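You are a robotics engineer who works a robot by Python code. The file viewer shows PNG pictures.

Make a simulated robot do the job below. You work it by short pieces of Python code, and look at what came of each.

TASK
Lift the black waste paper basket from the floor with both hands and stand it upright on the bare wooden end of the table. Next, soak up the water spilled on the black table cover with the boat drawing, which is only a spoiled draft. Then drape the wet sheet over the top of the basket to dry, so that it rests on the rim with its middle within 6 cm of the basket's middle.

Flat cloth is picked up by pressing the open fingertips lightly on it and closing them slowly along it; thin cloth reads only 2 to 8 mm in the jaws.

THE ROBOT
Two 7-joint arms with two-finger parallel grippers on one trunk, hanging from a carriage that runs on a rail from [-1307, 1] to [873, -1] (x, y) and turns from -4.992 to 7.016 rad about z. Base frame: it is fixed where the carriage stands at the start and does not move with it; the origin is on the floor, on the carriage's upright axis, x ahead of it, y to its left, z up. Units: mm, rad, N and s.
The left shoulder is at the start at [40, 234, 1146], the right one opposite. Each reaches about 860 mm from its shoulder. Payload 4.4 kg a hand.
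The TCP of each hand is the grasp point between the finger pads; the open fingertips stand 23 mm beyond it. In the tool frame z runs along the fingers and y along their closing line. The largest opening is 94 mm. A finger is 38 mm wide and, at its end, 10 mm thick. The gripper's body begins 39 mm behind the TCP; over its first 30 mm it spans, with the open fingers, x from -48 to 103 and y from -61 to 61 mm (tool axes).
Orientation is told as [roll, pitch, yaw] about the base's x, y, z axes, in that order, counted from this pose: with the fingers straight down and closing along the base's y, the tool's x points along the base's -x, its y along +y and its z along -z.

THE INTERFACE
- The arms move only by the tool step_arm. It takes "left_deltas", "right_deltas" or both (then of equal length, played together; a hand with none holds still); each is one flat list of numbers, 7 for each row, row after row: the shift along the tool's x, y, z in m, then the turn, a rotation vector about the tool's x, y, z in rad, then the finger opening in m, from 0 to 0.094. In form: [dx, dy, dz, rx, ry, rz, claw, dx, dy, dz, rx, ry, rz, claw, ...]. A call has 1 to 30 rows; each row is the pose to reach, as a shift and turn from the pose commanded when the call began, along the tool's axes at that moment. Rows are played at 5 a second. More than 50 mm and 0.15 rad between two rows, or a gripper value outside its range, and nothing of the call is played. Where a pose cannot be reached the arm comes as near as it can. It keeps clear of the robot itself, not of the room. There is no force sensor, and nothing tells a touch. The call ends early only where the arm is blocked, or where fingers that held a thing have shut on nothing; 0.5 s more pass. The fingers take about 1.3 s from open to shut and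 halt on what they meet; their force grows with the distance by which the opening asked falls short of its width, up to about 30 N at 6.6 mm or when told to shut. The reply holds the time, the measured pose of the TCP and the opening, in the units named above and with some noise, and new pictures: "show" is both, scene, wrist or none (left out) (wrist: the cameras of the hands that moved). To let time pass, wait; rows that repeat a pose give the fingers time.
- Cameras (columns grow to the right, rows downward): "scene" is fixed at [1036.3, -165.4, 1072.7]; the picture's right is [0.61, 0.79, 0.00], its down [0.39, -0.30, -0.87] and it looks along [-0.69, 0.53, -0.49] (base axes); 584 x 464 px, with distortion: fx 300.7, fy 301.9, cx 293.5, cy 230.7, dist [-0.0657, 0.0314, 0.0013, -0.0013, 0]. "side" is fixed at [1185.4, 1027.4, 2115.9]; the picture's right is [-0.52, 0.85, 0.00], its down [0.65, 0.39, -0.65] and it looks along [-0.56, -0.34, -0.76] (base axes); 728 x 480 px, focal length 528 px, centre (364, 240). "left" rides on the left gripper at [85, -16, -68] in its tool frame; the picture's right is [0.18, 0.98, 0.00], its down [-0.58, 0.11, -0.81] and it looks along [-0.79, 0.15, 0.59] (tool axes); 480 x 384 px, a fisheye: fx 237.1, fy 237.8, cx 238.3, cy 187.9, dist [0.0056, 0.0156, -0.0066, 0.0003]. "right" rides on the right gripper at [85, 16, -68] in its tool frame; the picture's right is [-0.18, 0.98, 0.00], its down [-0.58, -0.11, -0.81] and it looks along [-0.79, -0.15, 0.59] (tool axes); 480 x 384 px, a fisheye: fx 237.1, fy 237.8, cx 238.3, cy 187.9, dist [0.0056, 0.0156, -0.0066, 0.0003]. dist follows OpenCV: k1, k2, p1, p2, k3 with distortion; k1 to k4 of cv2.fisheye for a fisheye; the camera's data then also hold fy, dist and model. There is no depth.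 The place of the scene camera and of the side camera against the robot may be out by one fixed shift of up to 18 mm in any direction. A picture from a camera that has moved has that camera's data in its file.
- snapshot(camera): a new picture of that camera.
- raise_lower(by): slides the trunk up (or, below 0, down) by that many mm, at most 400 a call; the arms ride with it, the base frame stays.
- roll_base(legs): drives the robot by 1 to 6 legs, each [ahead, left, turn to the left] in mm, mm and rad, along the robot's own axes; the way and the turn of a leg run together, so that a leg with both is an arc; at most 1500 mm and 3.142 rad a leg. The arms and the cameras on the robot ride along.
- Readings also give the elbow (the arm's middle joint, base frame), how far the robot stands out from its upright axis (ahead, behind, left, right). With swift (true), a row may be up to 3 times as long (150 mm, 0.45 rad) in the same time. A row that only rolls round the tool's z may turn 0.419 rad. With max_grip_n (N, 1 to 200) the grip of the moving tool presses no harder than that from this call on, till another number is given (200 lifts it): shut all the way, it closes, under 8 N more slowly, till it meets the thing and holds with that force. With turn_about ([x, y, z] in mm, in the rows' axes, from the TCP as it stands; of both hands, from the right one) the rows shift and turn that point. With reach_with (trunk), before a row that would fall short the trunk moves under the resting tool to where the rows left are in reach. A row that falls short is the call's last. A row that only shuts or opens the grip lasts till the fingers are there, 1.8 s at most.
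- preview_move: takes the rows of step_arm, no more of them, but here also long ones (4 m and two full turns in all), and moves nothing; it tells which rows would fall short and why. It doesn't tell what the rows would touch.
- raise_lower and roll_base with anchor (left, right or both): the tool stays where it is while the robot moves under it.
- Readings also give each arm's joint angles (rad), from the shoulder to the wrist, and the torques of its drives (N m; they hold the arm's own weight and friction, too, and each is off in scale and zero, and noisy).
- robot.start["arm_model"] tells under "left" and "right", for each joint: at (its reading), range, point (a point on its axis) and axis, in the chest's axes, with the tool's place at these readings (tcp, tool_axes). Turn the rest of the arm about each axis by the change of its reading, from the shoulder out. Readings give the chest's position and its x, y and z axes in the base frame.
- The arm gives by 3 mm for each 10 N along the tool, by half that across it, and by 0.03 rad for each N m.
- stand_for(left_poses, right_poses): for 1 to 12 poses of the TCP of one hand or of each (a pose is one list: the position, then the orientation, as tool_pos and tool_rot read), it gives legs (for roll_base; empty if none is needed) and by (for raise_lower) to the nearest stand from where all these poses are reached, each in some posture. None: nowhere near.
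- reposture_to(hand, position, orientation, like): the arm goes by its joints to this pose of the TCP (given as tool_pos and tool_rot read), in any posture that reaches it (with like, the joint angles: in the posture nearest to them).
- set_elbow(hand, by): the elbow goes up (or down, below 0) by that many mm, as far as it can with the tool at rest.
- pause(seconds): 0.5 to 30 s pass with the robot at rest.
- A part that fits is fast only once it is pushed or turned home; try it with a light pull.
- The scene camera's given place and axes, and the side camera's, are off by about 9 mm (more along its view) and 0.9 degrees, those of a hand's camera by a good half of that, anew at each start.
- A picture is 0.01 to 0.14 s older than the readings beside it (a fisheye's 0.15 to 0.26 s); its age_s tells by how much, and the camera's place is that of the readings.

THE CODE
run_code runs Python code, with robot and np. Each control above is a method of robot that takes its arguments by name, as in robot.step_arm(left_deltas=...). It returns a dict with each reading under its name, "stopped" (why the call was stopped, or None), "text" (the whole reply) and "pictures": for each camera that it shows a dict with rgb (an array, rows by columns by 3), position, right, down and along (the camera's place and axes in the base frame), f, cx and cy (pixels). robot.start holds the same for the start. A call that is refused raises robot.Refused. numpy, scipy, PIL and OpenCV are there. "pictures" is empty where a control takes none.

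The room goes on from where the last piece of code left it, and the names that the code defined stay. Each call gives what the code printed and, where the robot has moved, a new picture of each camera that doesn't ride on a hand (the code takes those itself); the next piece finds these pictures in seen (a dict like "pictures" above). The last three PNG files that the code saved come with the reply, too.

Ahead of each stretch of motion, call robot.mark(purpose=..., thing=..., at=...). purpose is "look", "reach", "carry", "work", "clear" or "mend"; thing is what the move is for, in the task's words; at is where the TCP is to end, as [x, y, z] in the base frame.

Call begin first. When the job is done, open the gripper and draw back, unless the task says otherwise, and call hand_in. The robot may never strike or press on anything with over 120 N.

Request:
begin()

```text
The code runs in /workdir/runs/start0.
time_s: 0.0
left_tool_pos: [288.8, 440.5, 1045.4]
left_tool_rot: [0.0, -0.001, 0.0]
left_finger_gap: 93.9
left_joint angles: [-0.288, 1.314, 0.675, 2.358, 1.663, -2.011, 0.686]
left_joint torques: [8.42, 16.94, 7.03, -1.51, -0.23, -0.11, -0.24]
left_elbow: [42.7, 600.5, 1065.7]
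right_tool_pos: [444.8, 55.5, 1072.2]
right_tool_rot: [0.0, -0.001, 0.0]
right_finger_gap: 94.0
right_joint angles: [1.412, 0.091, -1.133, 1.717, 1.463, -2.011, 1.567]
right_joint torques: [19.83, -0.57, 8.72, 1.24, 0.18, -0.05, 0.07]
right_elbow: [412.4, -239.6, 1096.4]
trunk travel left (down, up): [-283.0, 487.0]
robot x, y, heading: [3.7, 3.5, -0.002]
stands out: [500.0, 94.0, 679.0, 308.0]
chest position: [-1.0, 1.5, 1146.9]
chest axes: [[1.0, 0.0, 0.0], [0.0, 1.0, 0.0], [0.0, 0.0, 1.0]]
at 0 s; pictures: scene, side
```

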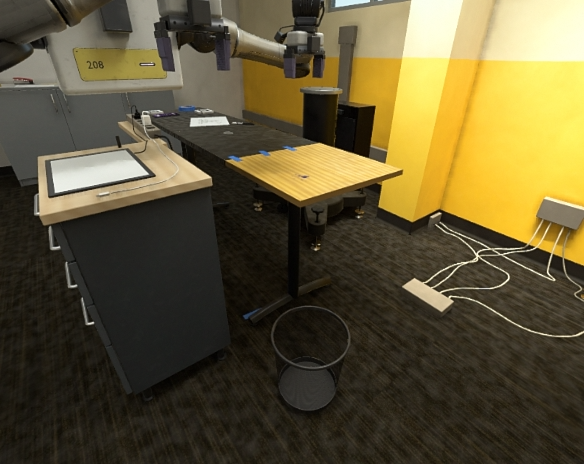

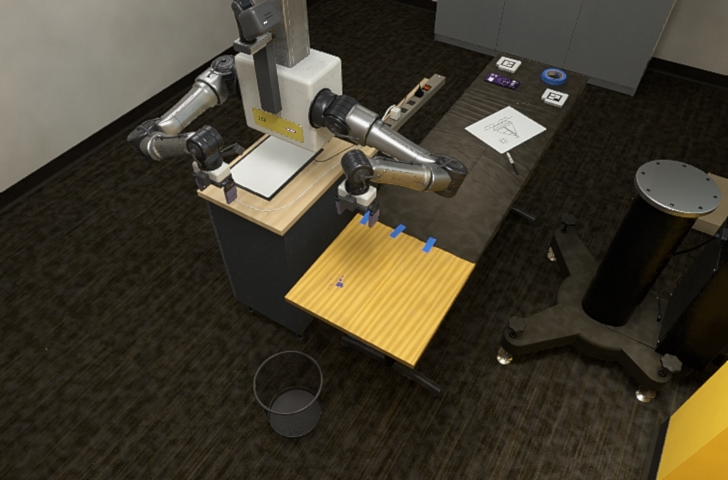

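```python
import json
from PIL import Image
s=robot.start
for k,v in s.items():
    if k not in('pictures',): print(k, v if k!='text' else '')
for k,p in s['pictures'].items():
    print(k,{a:b for a,b in p.items() if a!='rgb'},p['rgb'].shape)
    im=Image.fromarray(p['rgb']); im.resize((im.width*2,im.height*2),Image.LANCZOS).save(f'{k}0.png')
```

```text
stopped None
text 
time_s 0.0
left_tool_pos [288.8, 440.5, 1045.4]
left_tool_rot [0.0, -0.001, 0.0]
left_finger_gap 93.9
left_joint angles [-0.288, 1.314, 0.675, 2.358, 1.663, -2.011, 0.686]
left_joint torques [8.42, 16.94, 7.03, -1.51, -0.23, -0.11, -0.24]
left_elbow [42.7, 600.5, 1065.7]
right_tool_pos [444.8, 55.5, 1072.2]
right_tool_rot [0.0, -0.001, 0.0]
right_finger_gap 94.0
right_joint angles [1.412, 0.091, -1.133, 1.717, 1.463, -2.011, 1.567]
right_joint torques [19.83, -0.57, 8.72, 1.24, 0.18, -0.05, 0.07]
right_elbow [412.4, -239.6, 1096.4]
trunk travel left (down, up) [-283.0, 487.0]
robot x, y, heading [3.7, 3.5, -0.002]
stands out [500.0, 94.0, 679.0, 308.0]
chest position [-1.0, 1.5, 1146.9]
chest axes [[1.0, 0.0, 0.0], [0.0, 1.0, 0.0], [0.0, 0.0, 1.0]]
arm_model {'left': {'at': [-0.28728, 1.31511, 0.67509, 2.35759, 1.66243, -2.0101, 0.68626], 'range': [[-1.15192, 2.96706], [-0.40143, 2.56563], [-2.56563, 2.56563], [0.03491, 2.51327], [-2.86234, 2.86234], [-2.00713, 2.00713], [-3.00197, 3.00197]], 'point': [[40.0, 161.4, 0.0], [40.0, 234.3, 0.0], [31.9, 343.0, -27.2], [41.9, 601.6, -79.6], [133.7, 566.7, -32.8], [288.7, 439.8, 61.3], [288.7, 439.8, 6.3]], 'axis': [[0.0, -1.0, 0.0], [0.959, 0.0, -0.2833], [0.0717, -0.9675, 0.2426], [0.3854, -0.1975, -0.9014], [-0.7003, 0.5734, -0.4251], [-0.6336, -0.7737, 0.0002], [0.0003, 0.0, 1.0]], 'slides': [False, False, False, False, False, False, False], 'tcp': [288.6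, 439.8, -100.7], 'tool_axes': [[-1.0, 0.0, 0.0003], [0.0, 1.0, 0.0], [-0.0003, 0.0, -1.0]]}, 'right': {'at': [1.41127, 0.09076, -1.1322, 1.71723, 1.46276, -2.0101, 1.56713], 'range': [[-1.15192, 2.96706], [-0.40143, 2.56563], [-2.56563, 2.56563], [0.03491, 2.51327], [-2.86234, 2.86234], [-2.00713, 2.00713], [-3.00197, 3.00197]], 'point': [[40.0, -161.4, 0.0], [40.0, -234.4, 0.0], [150.5, -244.5, -17.7], [412.9, -240.1, -46.5], [444.3, -144.5, -5.3], [445.0, 55.9, 88.8], [445.1, 55.9, 33.8]], 'axis': [[0.0, -1.0, 0.0], [-0.1588, 0.0, -0.9873], [0.9833, -0.0906, -0.1581], [0.1058, -0.423, 0.8999], [0.0033, 0.9052, 0.425], [1.0, -0.0039, 0.0004], [0.0004, -0.0003, -1.0]], 'slides': [False, False, False, False, False, False, False], 'tcp': [445.1, 55.8, -73.2], 'tool_axes': [[-1.0, 0.0002, -0.0004], [0.0002, 1.0, -0.0003], [0.0004, -0.0003, -1.0]]}}
scene {'position': array([1036.3, -165.4, 1072.7]), 'right': array([0.6121, 0.7908, 0.    ]), 'down': array([ 0.3868, -0.2994, -0.8722]), 'along': array([-0.6897,  0.5338, -0.4892]), 'f': 300.7, 'cx': 293.5, 'cy': 230.7, 'fy': 301.9, 'dist': array([-0.0657,  0.0314,  0.0013, -0.0013,  0.    ]), 'model': 'radial', 'age_s': 0.076} (464, 584, 3)
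right {'position': array([ 358.9,   72.5, 1142.1]), 'right': array([0.1829, 0.9832, 0.001 ]), 'down': array([ 0.5813, -0.109 ,  0.8064]), 'along': array([ 0.7929, -0.1469, -0.5915]), 'f': 237.1, 'cx': 238.3, 'cy': 187.9, 'fy': 237.8, 'dist': array([ 0.0056,  0.0156, -0.0066,  0.0003]), 'model': 'fisheye', 'age_s': 0.19} (384, 480, 3)
left {'position': array([ 202.5,  424. , 1114.5]), 'right': array([-1.849e-01,  9.828e-01, -9.000e-04]), 'down': array([0.5806, 0.1099, 0.8067]), 'along': array([ 0.793 ,  0.1487, -0.5909]), 'f': 237.1, 'cx': 238.3, 'cy': 187.9, 'fy': 237.8, 'dist': array([ 0.0056,  0.0156, -0.0066,  0.0003]), 'model': 'fisheye', 'age_s': 0.223} (384, 480, 3)
side {'position': array([1185.4, 1027.4, 2115.9]), 'right': array([-0.5213,  0.8534,  0.    ]), 'down': array([ 0.646 ,  0.3946, -0.6535]), 'along': array([-0.5576, -0.3406, -0.757 ]), 'f': 527.9, 'cx': 364.0, 'cy': 240.0, 'age_s': 0.098} (480, 728, 3)
at 0 s; pictures: right0.png, left0.png, side0.png
```

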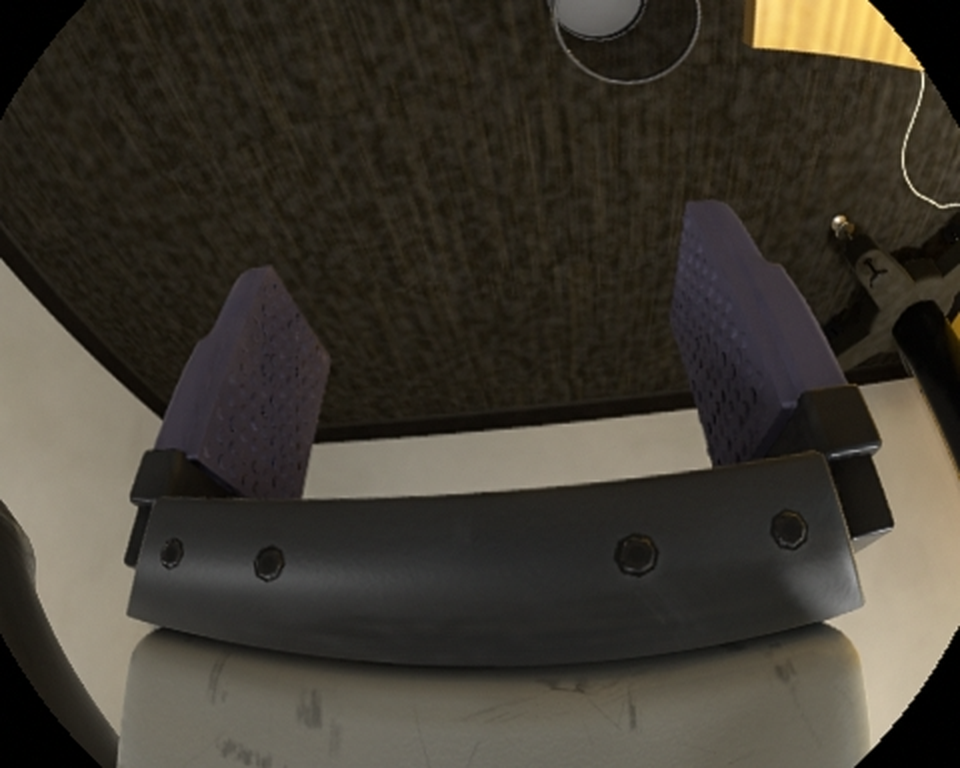

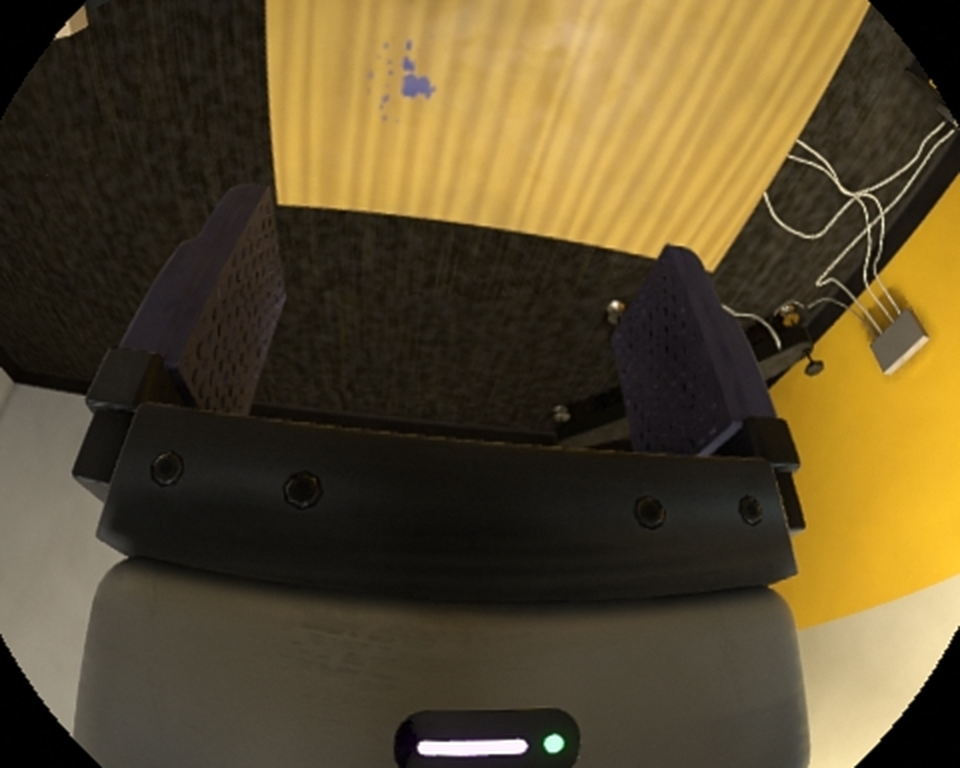

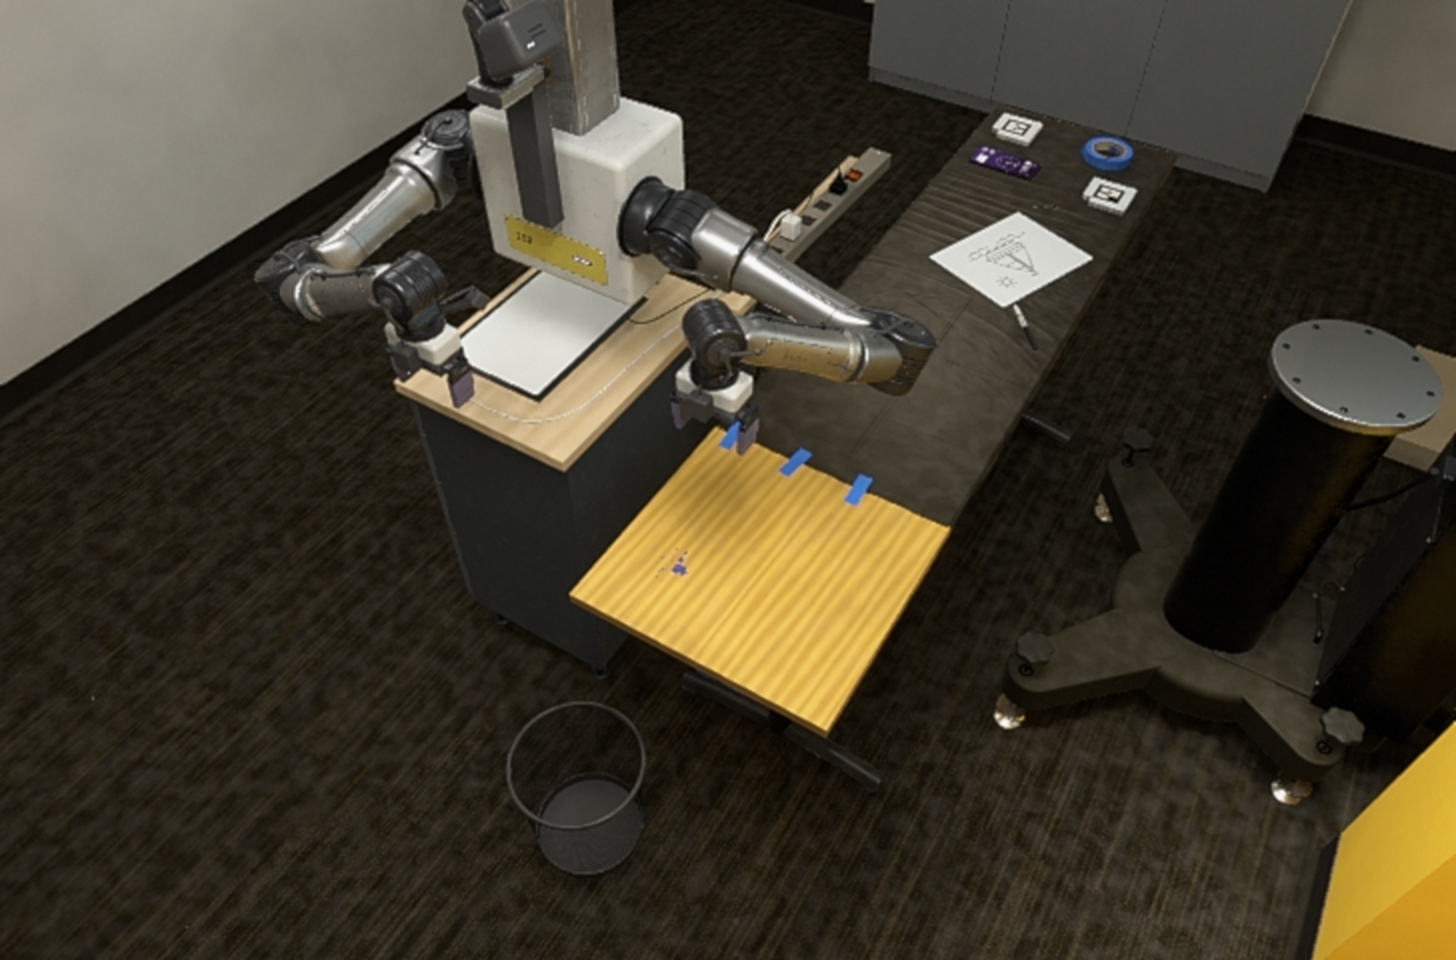

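```python
import cv2
def snap(cam,n=1):
    ims=[];p=None
    for i in range(n):
        p=robot.snapshot(camera=cam)['pictures'][cam]; ims.append(p['rgb'].astype(float))
    p=dict(p); p['rgb']=np.clip(np.mean(ims,0),0,255).astype(np.uint8); return p
def crop(p,x0,y0,x1,y1,sc,name,gamma=1.0,grid=None):
    a=p['rgb'] if isinstance(p,dict) else p
    a=(255*(a[y0:y1,x0:x1]/255.)**gamma).astype(np.uint8)
    a=cv2.resize(a,None,fx=sc,fy=sc,interpolation=cv2.INTER_CUBIC)
    a=np.ascontiguousarray(a)
    if grid:
        for x in range((x0//grid+1)*grid,x1,grid):
            X=int((x-x0+.5)*sc); cv2.line(a,(X,0),(X,8),(255,0,0),1); cv2.putText(a,str(x),(X-12,20),0,0.35,(255,60,60),1)
        for y in range((y0//grid+1)*grid,y1,grid):
            Y=int((y-y0+.5)*sc); cv2.line(a,(0,Y),(8,Y),(255,0,0),1); cv2.putText(a,str(y),(10,Y+4),0,0.35,(255,60,60),1)
    Image.fromarray(a).save(name); return a
sc0=snap('scene',8); sd0=snap('side',8)
print(robot.snapshot(camera='side')['text'])
crop(sc0,140,80,420,220,5,'a.png',0.7,20)
crop(sd0,380,40,600,280,5,'b.png',0.7,20)
crop(sc0,230,270,400,430,6,'c.png',0.6,20)
```

```text
taken
at 0 s; pictures: a.png, b.png, c.png
```

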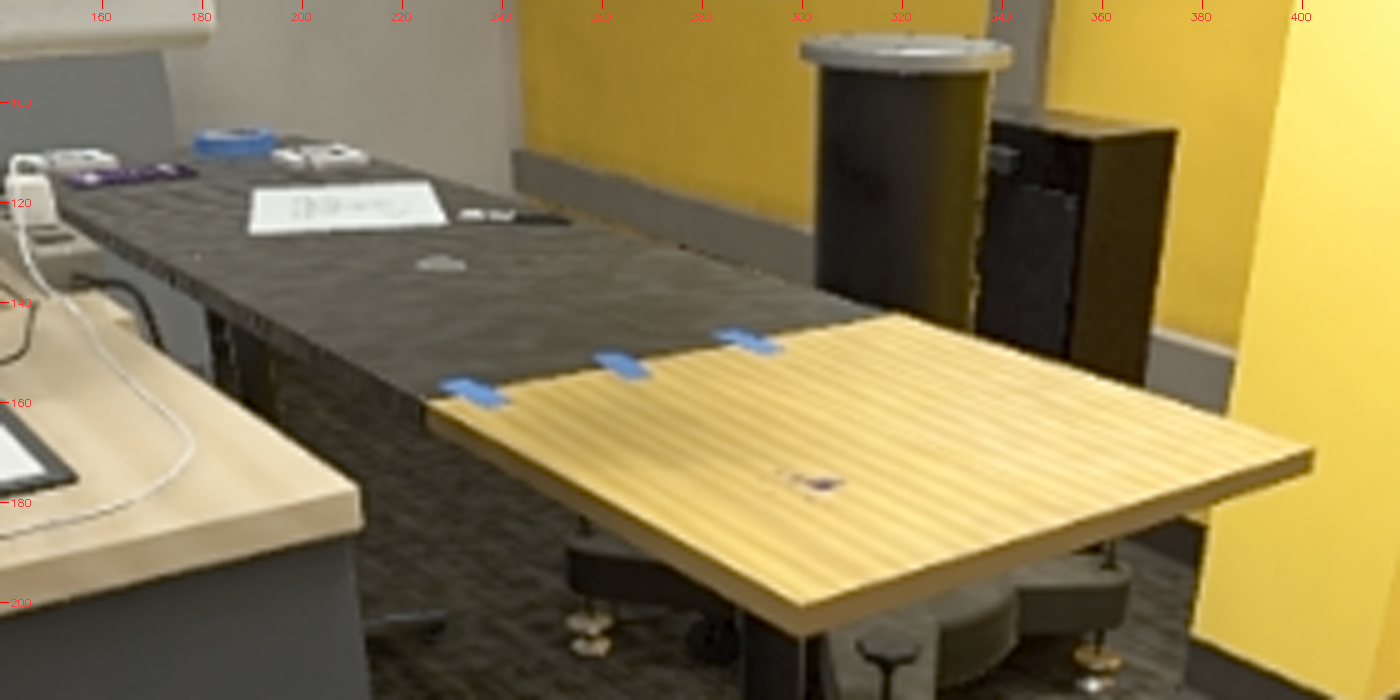

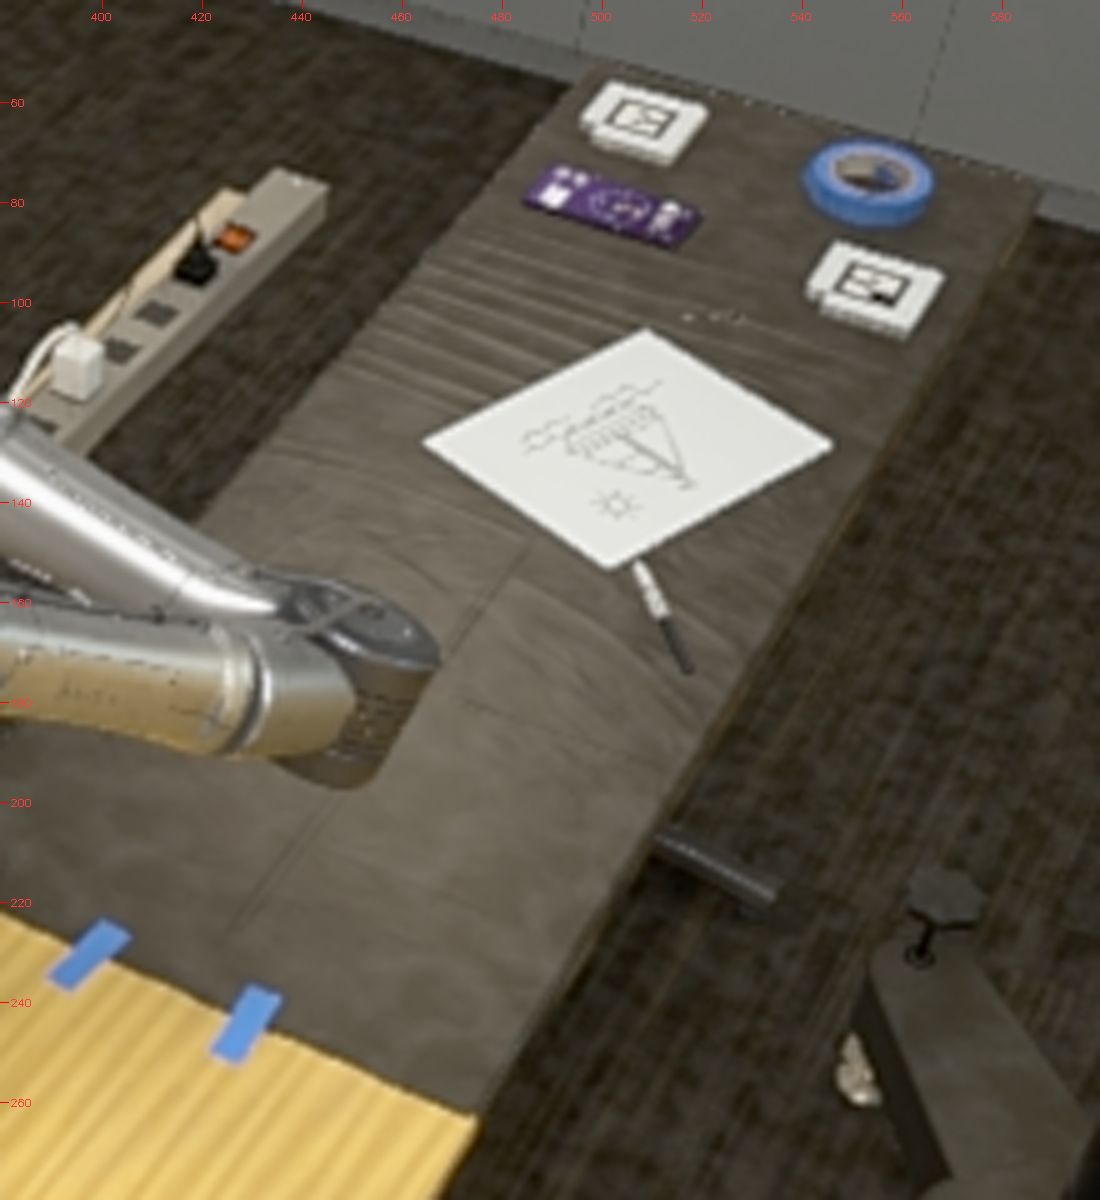

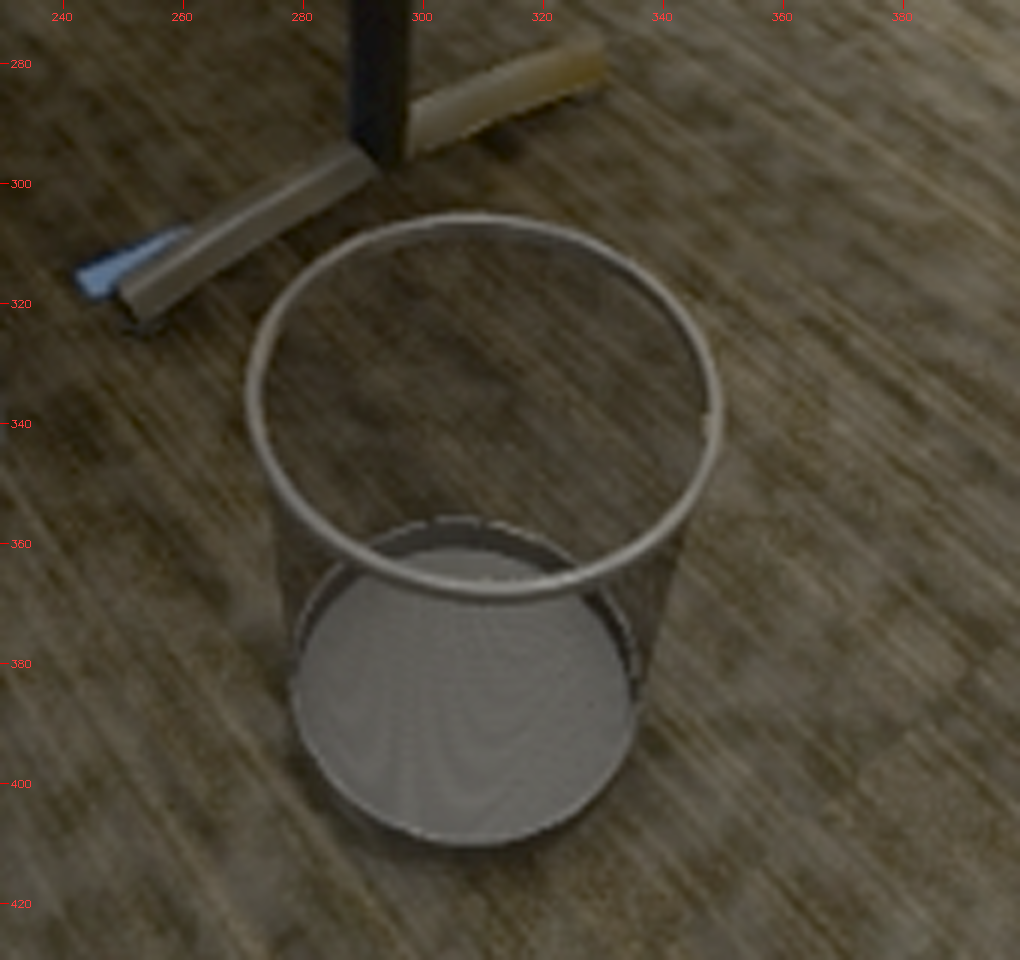

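```python
from scipy.spatial.transform import Rotation as Rot
from scipy.optimize import least_squares
def Kof(p): return np.array([[p['f'],0,p['cx']],[0,p.get('fy',p['f']),p['cy']],[0,0,1.]])
def Rof(p):
    R=np.stack([p['right'],p['down'],p['along']],1).astype(float)
    U,_,V=np.linalg.svd(R); return U@V
def ray(p,uv):
    uv=np.array(uv,float).reshape(-1,1,2); K=Kof(p); m=p.get('model')
    if m=='fisheye': n=cv2.fisheye.undistortPoints(uv,K,np.array(p['dist'],float))
    elif m=='radial': n=cv2.undistortPoints(uv,K,np.array(p['dist'],float))
    else: n=cv2.undistortPoints(uv,K,None)
    n=n.reshape(-1,2); d=np.c_[n,np.ones(len(n))]@Rof(p).T
    d/=np.linalg.norm(d,axis=1,keepdims=True)
    return d
def proj(p,X):
    X=np.array(X,float).reshape(-1,3); c=(X-np.array(p['position']))@Rof(p); K=Kof(p); m=p.get('model')
    if m=='fisheye':
        r=np.hypot(c[:,0],c[:,1]); th=np.arctan2(r,c[:,2]); k=p['dist']
        td=th*(1+k[0]*th**2+k[1]*th**4+k[2]*th**6+k[3]*th**8)
        return np.c_[K[0,0]*td*c[:,0]/np.maximum(r,1e-9)+K[0,2],K[1,1]*td*c[:,1]/np.maximum(r,1e-9)+K[1,2]]
    o,_=cv2.projectPoints(c,np.zeros(3),np.zeros(3),K,np.array(p['dist'],float) if m=='radial' else None)
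    return o.reshape(-1,2)
def onz(p,uv,z):
    d=ray(p,uv); o=np.array(p['position'],float); t=(z-o[2])/d[:,2]; r=o+d*t[:,None]
    return r[0] if len(r)==1 else r
def tri(*obs):
    A=np.zeros((3,3));b=np.zeros(3);L=[]
    for p,uv in obs:
        d=ray(p,uv)[0];o=np.array(p['position'],float);M=np.eye(3)-np.outer(d,d);A+=M;b+=M@o;L.append((M,o))
    X=np.linalg.solve(A,b); return X.round(1),[round(float(np.linalg.norm(M@(X-o))),1) for M,o in L]
np.set_printoptions(suppress=True,precision=3,linewidth=160)
L0=snap('left',6);R0=snap('right',6)
crop(sd0,240,190,490,450,5,'a.png',0.7,20)
crop(R0,240,0,480,120,5,'b.png',0.7,20)
crop(L0,100,0,480,160,4,'c.png',0.8,20)
```

```text
at 0 s; pictures: a.png, b.png, c.png
```

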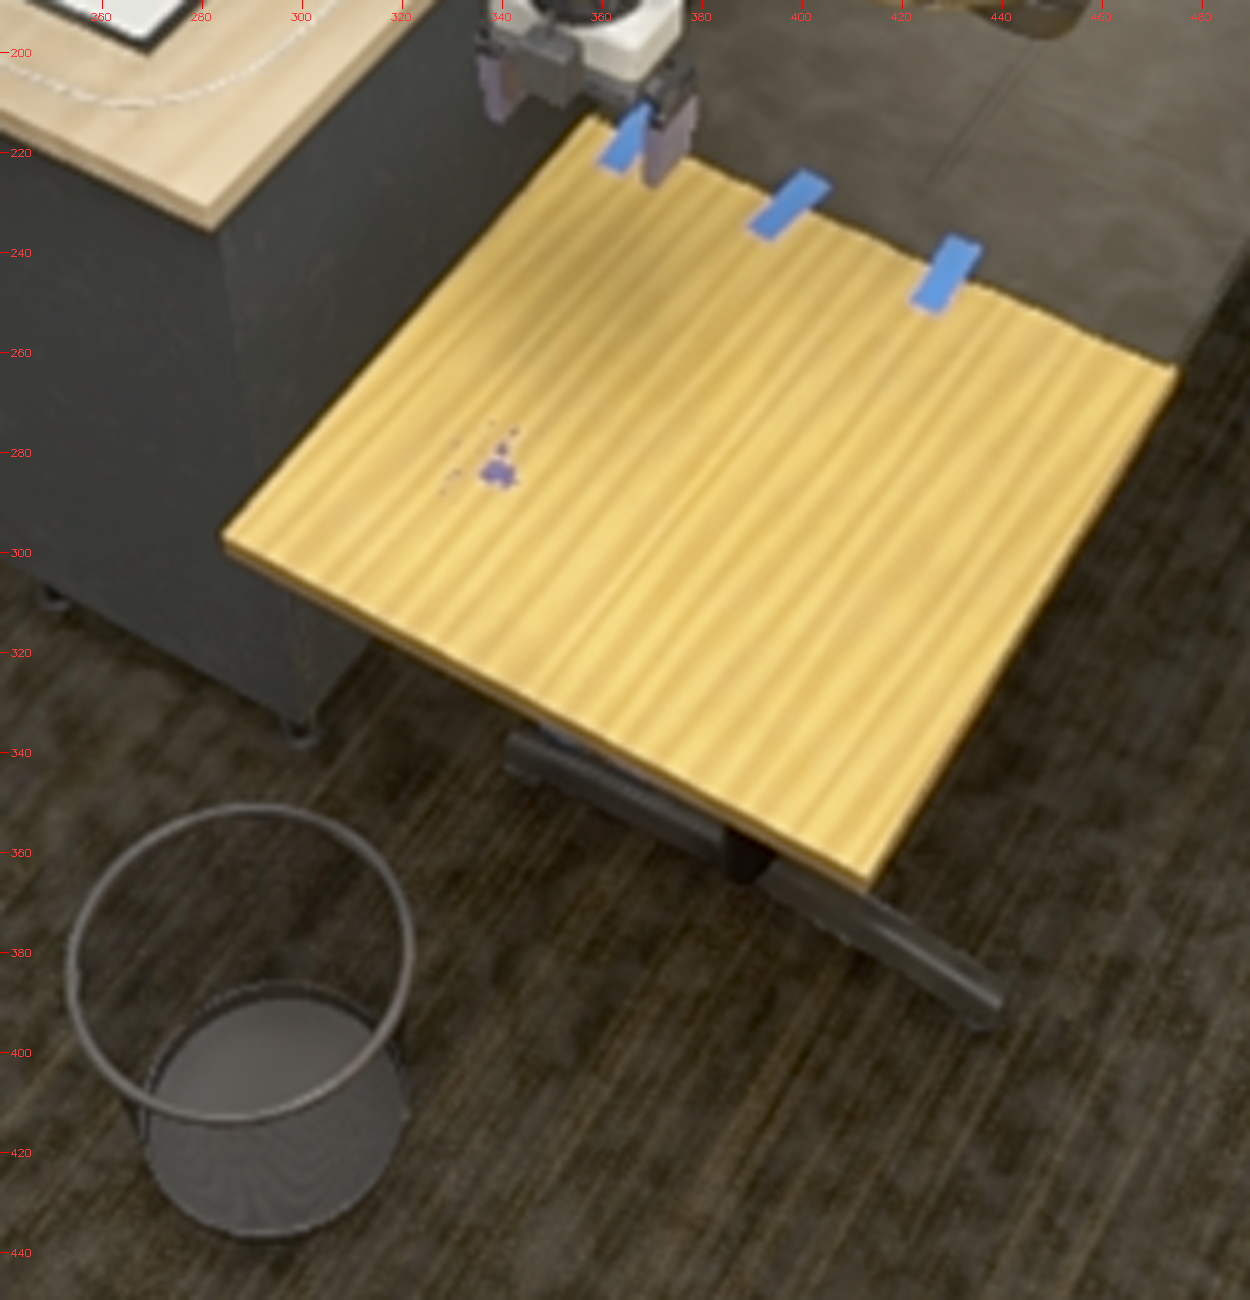

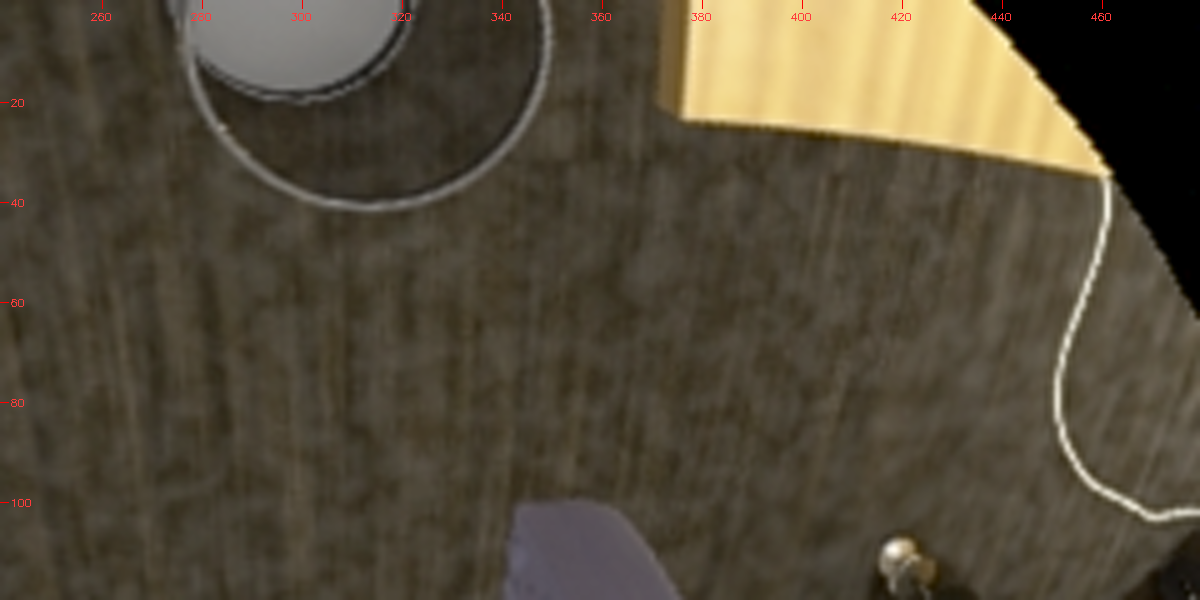

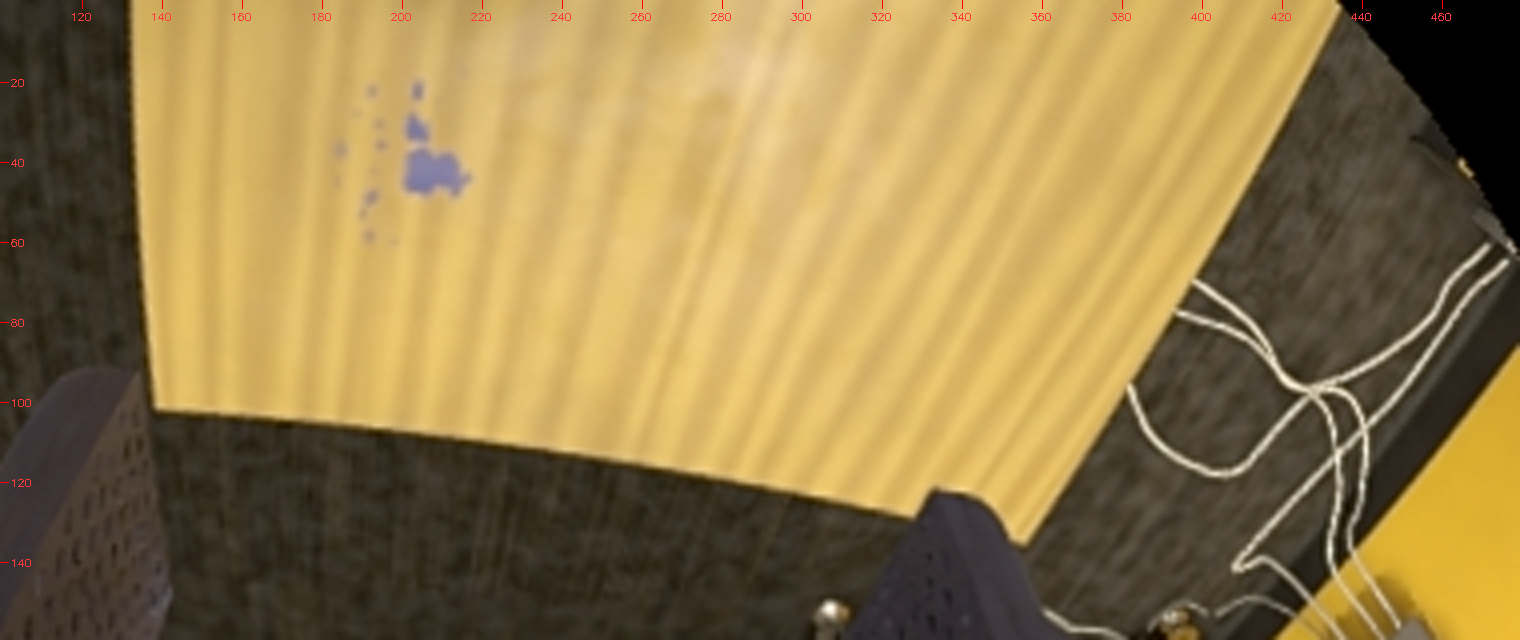

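```python
def c2p(x0,y0,sc): return lambda X,Y:(x0+X/sc-.5,y0+Y/sc-.5)
a=c2p(140,80,5); b=c2p(240,190,5); b2=c2p(380,40,5); l=c2p(100,0,4); r=c2p(240,0,5)
OBS={'A':{'scene':a(803,604),'side':b(222,536),'L0':l(155,409),'R0':r(683,120)},
'B':{'scene':a(1314,449),'side':b(868,880),'L0':l(1025,546)},
'C':{'scene':a(427,400),'side':b(588,114)},
'D':{'scene':a(898,314),'side':b(1179,370)},
'stain':{'scene':a(822,484),'side':b(498,473),'L0':l(432,173)},
't2':{'scene':a(622,366),'side':b(789,205)},
't3':{'scene':a(747,342),'side':b(946,274)},
'cab':{'scene':a(357,487),'side':b(210,208)},
'p1':{'scene':a(249,234),'side':b2(422,442)},
'p2':{'scene':a(446,225),'side':b2(610,570)},
'p3':{'scene':a(430,181),'side':b2(834,446)},
'p4':{'scene':a(254,188),'side':b2(647,328)},
'mk':{'scene':a(570,221),'side':b2(689,672)},
}
CAM={'scene':sc0,'side':sd0,'L0':L0,'R0':R0}
for k,o in OBS.items(): print(k,tri(*[(CAM[c],uv) for c,uv in o.items()]))
crop(sc0,140,0,340,100,7,'a.png',0.6,20)
crop(sd0,180,120,400,240,6,'b.png',0.6,20)
```

```text
A (array([476.7, 293.2, 738. ]), [18.4, 28.3, 18.4, 2.8])
B (array([479.2, 761.6, 731.5]), [21.9, 20.2, 12.2])
C (array([ 58.5, 302.9, 753.8]), [24.5, 24.5])
D (array([ 49.8, 765.1, 750. ]), [22.8, 22.8])
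stain (array([346.5, 415.5, 740.5]), [20.5, 28.3, 18.5])
t2 (array([ 56.8, 469.9, 750.8]), [24.1, 24.1])
t3 (array([ 55.4, 593.3, 750.6]), [24.1, 24.1])
cab (array([296. , 147.1, 787.2]), [24.0, 24.0])
p1 (array([-590.5,  422.8,  762.7]), [31.5, 31.5])
p2 (array([-523.6,  620.3,  758.4]), [31.4, 31.4])
p3 (array([-762.2,  721.6,  767.8]), [32.9, 32.9])
p4 (array([-836.1,  524.7,  769.9]), [34.1, 34.1])
mk (array([-431.3,  722. ,  765.3]), [29.2, 29.2])
at 0 s; pictures: a.png, b.png
```

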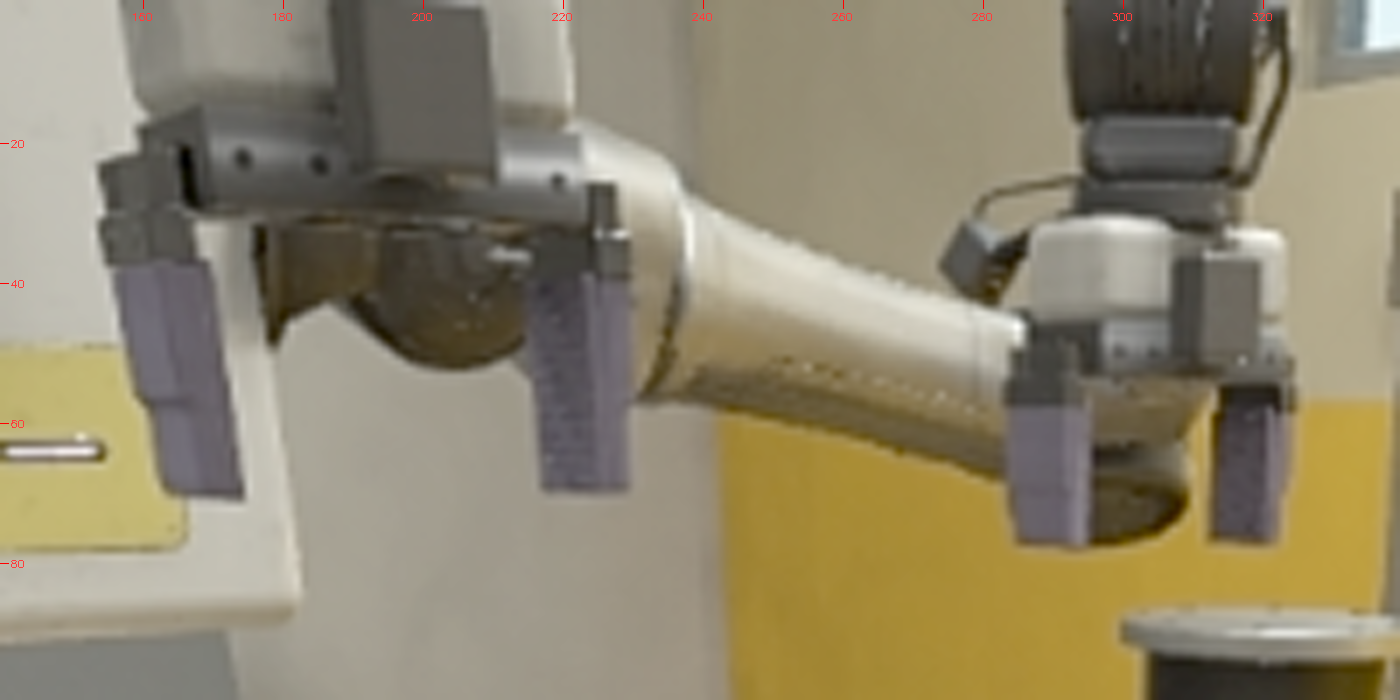

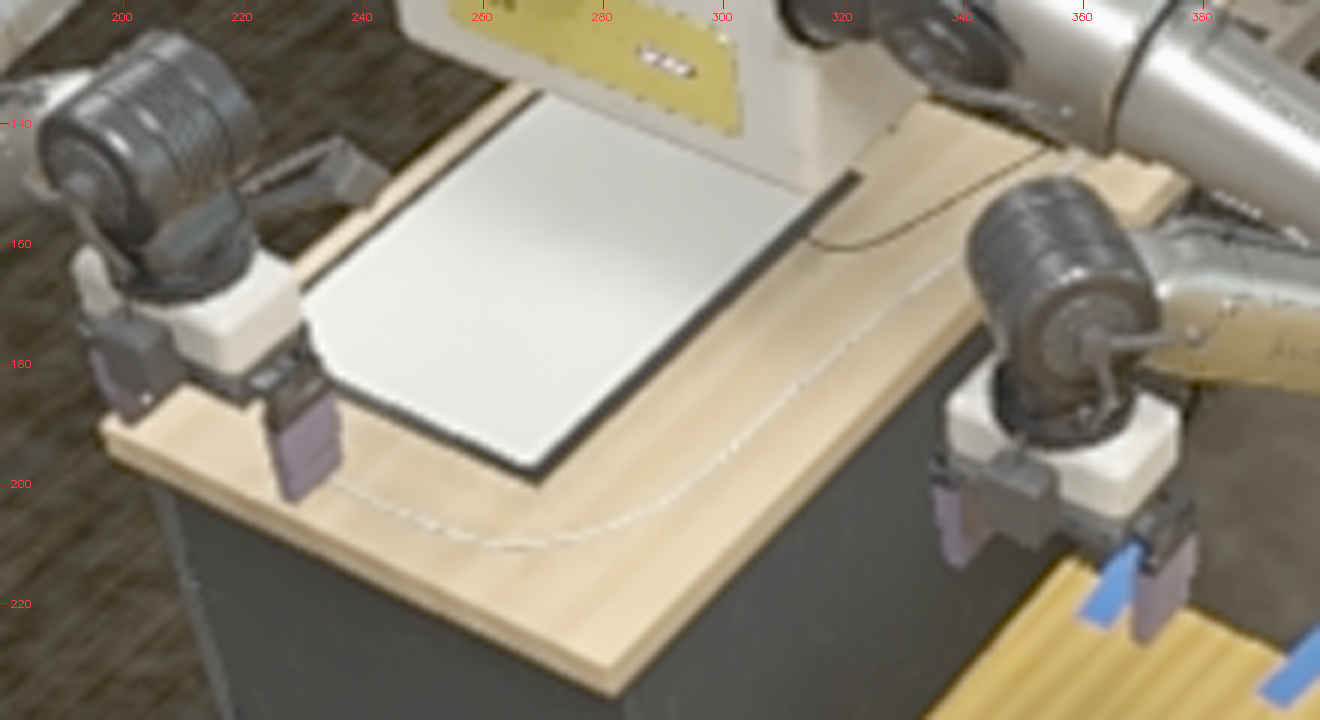

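```python
from scipy.ndimage import map_coordinates, gaussian_filter
a3=c2p(140,0,7); b3=c2p(180,120,6)
KNOWN=[('scene',a3(244,498),(463.8,8.5,1049.2)),('scene',a3(163,491),(425.8,-1.5,1049.2)),('scene',a3(542,491),(425.8,102.5,1049.2)),('scene',a3(630,491),(463.8,112.5,1049.2)),
('scene',a3(1015,542),(269.8,383.5,1022.4)),('scene',a3(1089,547),(307.8,393.5,1022.4)),('scene',a3(1209,540),(269.8,487.5,1022.4)),('scene',a3(1279,543),(307.8,497.5,1022.4)),
('side',b3(296,503),(463.8,112.5,1049.2)),('side',b3(342,463),(425.8,112.5,1049.2)),('side',b3(132,424),(463.8,8.5,1049.2)),('side',b3(1147,646),(307.8,497.5,1022.4)),('side',b3(1186,604),(269.8,497.5,1022.4)),('side',b3(962,570),(307.8,393.5,1022.4))]
def ridge(p,c,ax,angs,w=4):
    g=gaussian_filter(p['rgb'].astype(float).mean(2),0.6); out=[]
    for t in angs:
        e=np.array([ax[0]*np.cos(t),ax[1]*np.sin(t)]); n=e/np.linalg.norm(e)
        s=np.arange(-w,w,.05); P=np.array(c)+e+s[:,None]*n
        v=map_coordinates(g,[P[:,1],P[:,0]],order=3); out.append(P[v.argmax()])
    return np.array(out)
cc=c2p(230,270,6)
RIM={'scene':ridge(sc0,cc(484,404),(38.5,31),np.radians(np.arange(0,360,15)),3),
'side':ridge(sd0,b(241,962),(33.7,31.2),np.radians(np.arange(0,360,15)),3),
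'R0':ridge(R0,r(366,35),(36.3,34.3),np.radians(np.arange(0,170,12)),3)}
BOT={'scene':np.array([cc(*q) for q in [(292,690),(310,760),(360,815),(470,846),(570,815),(620,760),(638,700)]]),
'side':np.array([b(*q) for q in [(146,1160),(180,1210),(265,1237),(340,1214),(385,1170),(406,1115)]])}
def adj(p,d):
    q=dict(p); R=Rot.from_rotvec(d[3:]).as_matrix()@Rof(p)
    q['position']=np.array(p['position'])+d[:3]; q['right'],q['down'],q['along']=R.T; return q
def circres(p,uv,c,rad):
    P=np.atleast_2d(onz(p,uv,c[2])); v=P[:,:2]-c[:2]; v/=np.linalg.norm(v,axis=1,keepdims=True)
    Q=np.c_[c[:2]+v*rad,np.full(len(v),c[2])]; T=np.c_[-v[:,1],v[:,0],np.zeros(len(v))]
    u=proj(p,Q); t=proj(p,Q+T)-u; t/=np.linalg.norm(t,axis=1,keepdims=True)
    e=uv-u; return e[:,0]*t[:,1]-e[:,1]*t[:,0]
cams=list(CAM); pts=list(OBS)
def unpack(x):
    C={c:adj(CAM[c],x[6*i:6*i+6]) for i,c in enumerate(cams)}; n=6*len(cams)
    P={k:x[n+3*i:n+3*i+3] for i,k in enumerate(pts)}; n+=3*len(pts)
    return C,P,x[n:]
def res(x):
    C,P,e=unpack(x); R=[]
    for i,c in enumerate(cams):
        fx=c in('scene','side'); R+=list(x[6*i:6*i+3]/(11 if fx else 3.5))+list(x[6*i+3:6*i+6]/(0.011 if fx else 0.006))
    for k,o in OBS.items():
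        for c,uv in o.items(): R+=list((proj(C[c],P[k])[0]-uv)/0.5)
        if k!='cab': R.append((P[k][2]-e[0]-(4 if k=='mk' else 0))/1.5)
    for c,uv,X in KNOWN: R+=list((proj(C[c],X)[0]-uv)/0.9)
    for c,uv in RIM.items(): R+=list(circres(C[c],uv,e[1:4],e[4])/0.7)
    for c,uv in BOT.items(): R+=list(circres(C[c],uv,np.array([e[1],e[2],2]),e[5])/0.7)
    return np.array(R)
x0=np.r_[np.zeros(6*len(cams)),np.concatenate([tri(*[(CAM[c],uv) for c,uv in OBS[k].items()])[0] for k in pts]),740,500,220,280,125,100]
sol=least_squares(res,x0,loss='soft_l1',x_scale='jac'); C,P,e=unpack(sol.x)
cov=np.linalg.inv(sol.jac.T@sol.jac)
print(sol.cost,len(sol.fun),np.abs(sol.fun).max())
for i,c in enumerate(cams): print(c,sol.x[6*i:6*i+3],np.degrees(sol.x[6*i+3:6*i+6]))
for k in P: print(k,P[k].round(1))
print(e, np.sqrt(np.diag(cov))[-6:])
print('puddle',onz(C['scene'],[a(441,264),a(417,265),a(467,266),a(438,255),a(445,272)],e[0]))
print([np.linalg.norm(P[i]-P[j]) for i,j in [('p1','p2'),('p2','p3'),('p3','p4'),('p4','p1')]])
```

```text
23.51656422755071 200 2.105146460855519
scene [ 16.342 -15.094  -2.975] [ 0.221 -1.327  0.498]
side [ 6.545 -8.005  7.329] [-0.272  0.894  0.298]
L0 [ 5.97   5.894 -1.321] [ 0.175 -0.168  0.178]
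R0 [ 5.104 -5.837 -3.913] [-0.249  0.276 -0.151]
A [477.7 284.4 734.2]
B [475.9 752.  733.8]
C [ 33.8 280.8 735. ]
D [ 28.2 750.8 734.6]
stain [344.8 406.9 735.6]
t2 [ 34.6 451.2 734.4]
t3 [ 33.7 576.6 734.5]
cab [278.9 123.9 773.4]
p1 [-650.3  398.6  734.1]
p2 [-574.2  602.7  733.6]
p3 [-833.9  706.2  734.8]
p4 [-916.1  502.2  734.7]
mk [-479.7  707.   738.9]
[734.518 547.604 290.382 278.184 127.473 108.381] [1.714 2.786 2.303 3.145 0.586 1.631]
puddle [[-382.614  499.04   734.518]
 [-392.198  477.136  734.518]
 [-359.4    516.35   734.518]
 [-423.216  515.729  734.518]
 [-347.377  485.946  734.518]]
[np.float64(217.89278384573038), np.float64(279.5245445976926), np.float64(219.9357237610587), np.float64(285.29736993195553)]
at 0 s; pictures: none, as the robot has not moved
```

```python
DC={c:sol.x[6*i:6*i+6].copy() for i,c in enumerate(cams)}
BC=e[1:3].copy(); RZ=e[3]; RR=e[4]; TZ=e[0]
h=np.radians(131); lf=np.array([-np.sin(h),np.cos(h)])
lp=[*(BC+RR*lf),265,0,0,h]; rp=[*(BC-RR*lf),265,0,0,h]
print(lp,rp)
r_=robot.stand_for(left_poses=[lp],right_poses=[rp]); print(r_)
r_=robot.preview_move(left_deltas=[-0.02,-0.31,0.4,0,0,0,0.06],right_deltas=[0.14,-0.18,0.43,0,0,0,0.06]); print(r_)
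print('trunk corner',tri((C['scene'],a3(300,615)),(C['side'],b3(820,195))))
print('cab',onz(C['side'],[b3(100,425),b3(1190,170)],773))
print('pedestal',tri((C['scene'],a(906,48)),(C['side'],(678,186))))
print('pillar',onz(C['scene'],[(410,233),(378,218)],0))
print('charger',tri((C['scene'],a(28,178)),(C['side'],b2(78,350))))
```

```text
[np.float64(451.3990037439271), np.float64(206.75189545873326), 265, 0, 0, np.float64(2.2863813201125716)] [np.float64(643.8095176430729), np.float64(374.01180340766547), 265, 0, 0, np.float64(2.2863813201125716)]
{'stopped': None, 'text': 'legs: [[525.6, -0.3, 0.0], [0.0, 0.0, 1.571]]\nby: -200.0', 'legs': [[525.6, -0.3, 0.0], [0.0, 0.0, 1.571]], 'by': -200.0, 'pictures': {}}
{'stopped': None, 'text': 'left hand would fall short: row 1 (row 1: joint 1, 2 at its end (1 is at the shoulder); short by 210.0 mm and 0.0 rad; another posture of the arm reaches the last pose; with reach_with the robot looks for a place from which the rows are in reach)', 'left hand would fall short': 'row 1 (row 1: joint 1, 2 at its end (1 is at the shoulder); short by 210.0 mm and 0.0 rad; another posture of the arm reaches the last pose; with reach_with the robot looks for a place from which the rows are in reach)', 'pictures': {}}
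trunk corner (array([ 77.5, 146.4, 990.4]), [0.2, 0.2])
cab [[ 285.472 -270.623  773.   ]
 [-290.407  175.876  773.   ]]
pedestal (array([-515.8, 1234.4,  899.9]), [1.6, 1.6])
pillar [[ 110.469 1605.419    0.   ]
 [-173.839 1598.129    0.   ]]
charger (array([-478.9,  145.5,  837.4]), [1.7, 1.7])
at 0 s; pictures: scene, side
```

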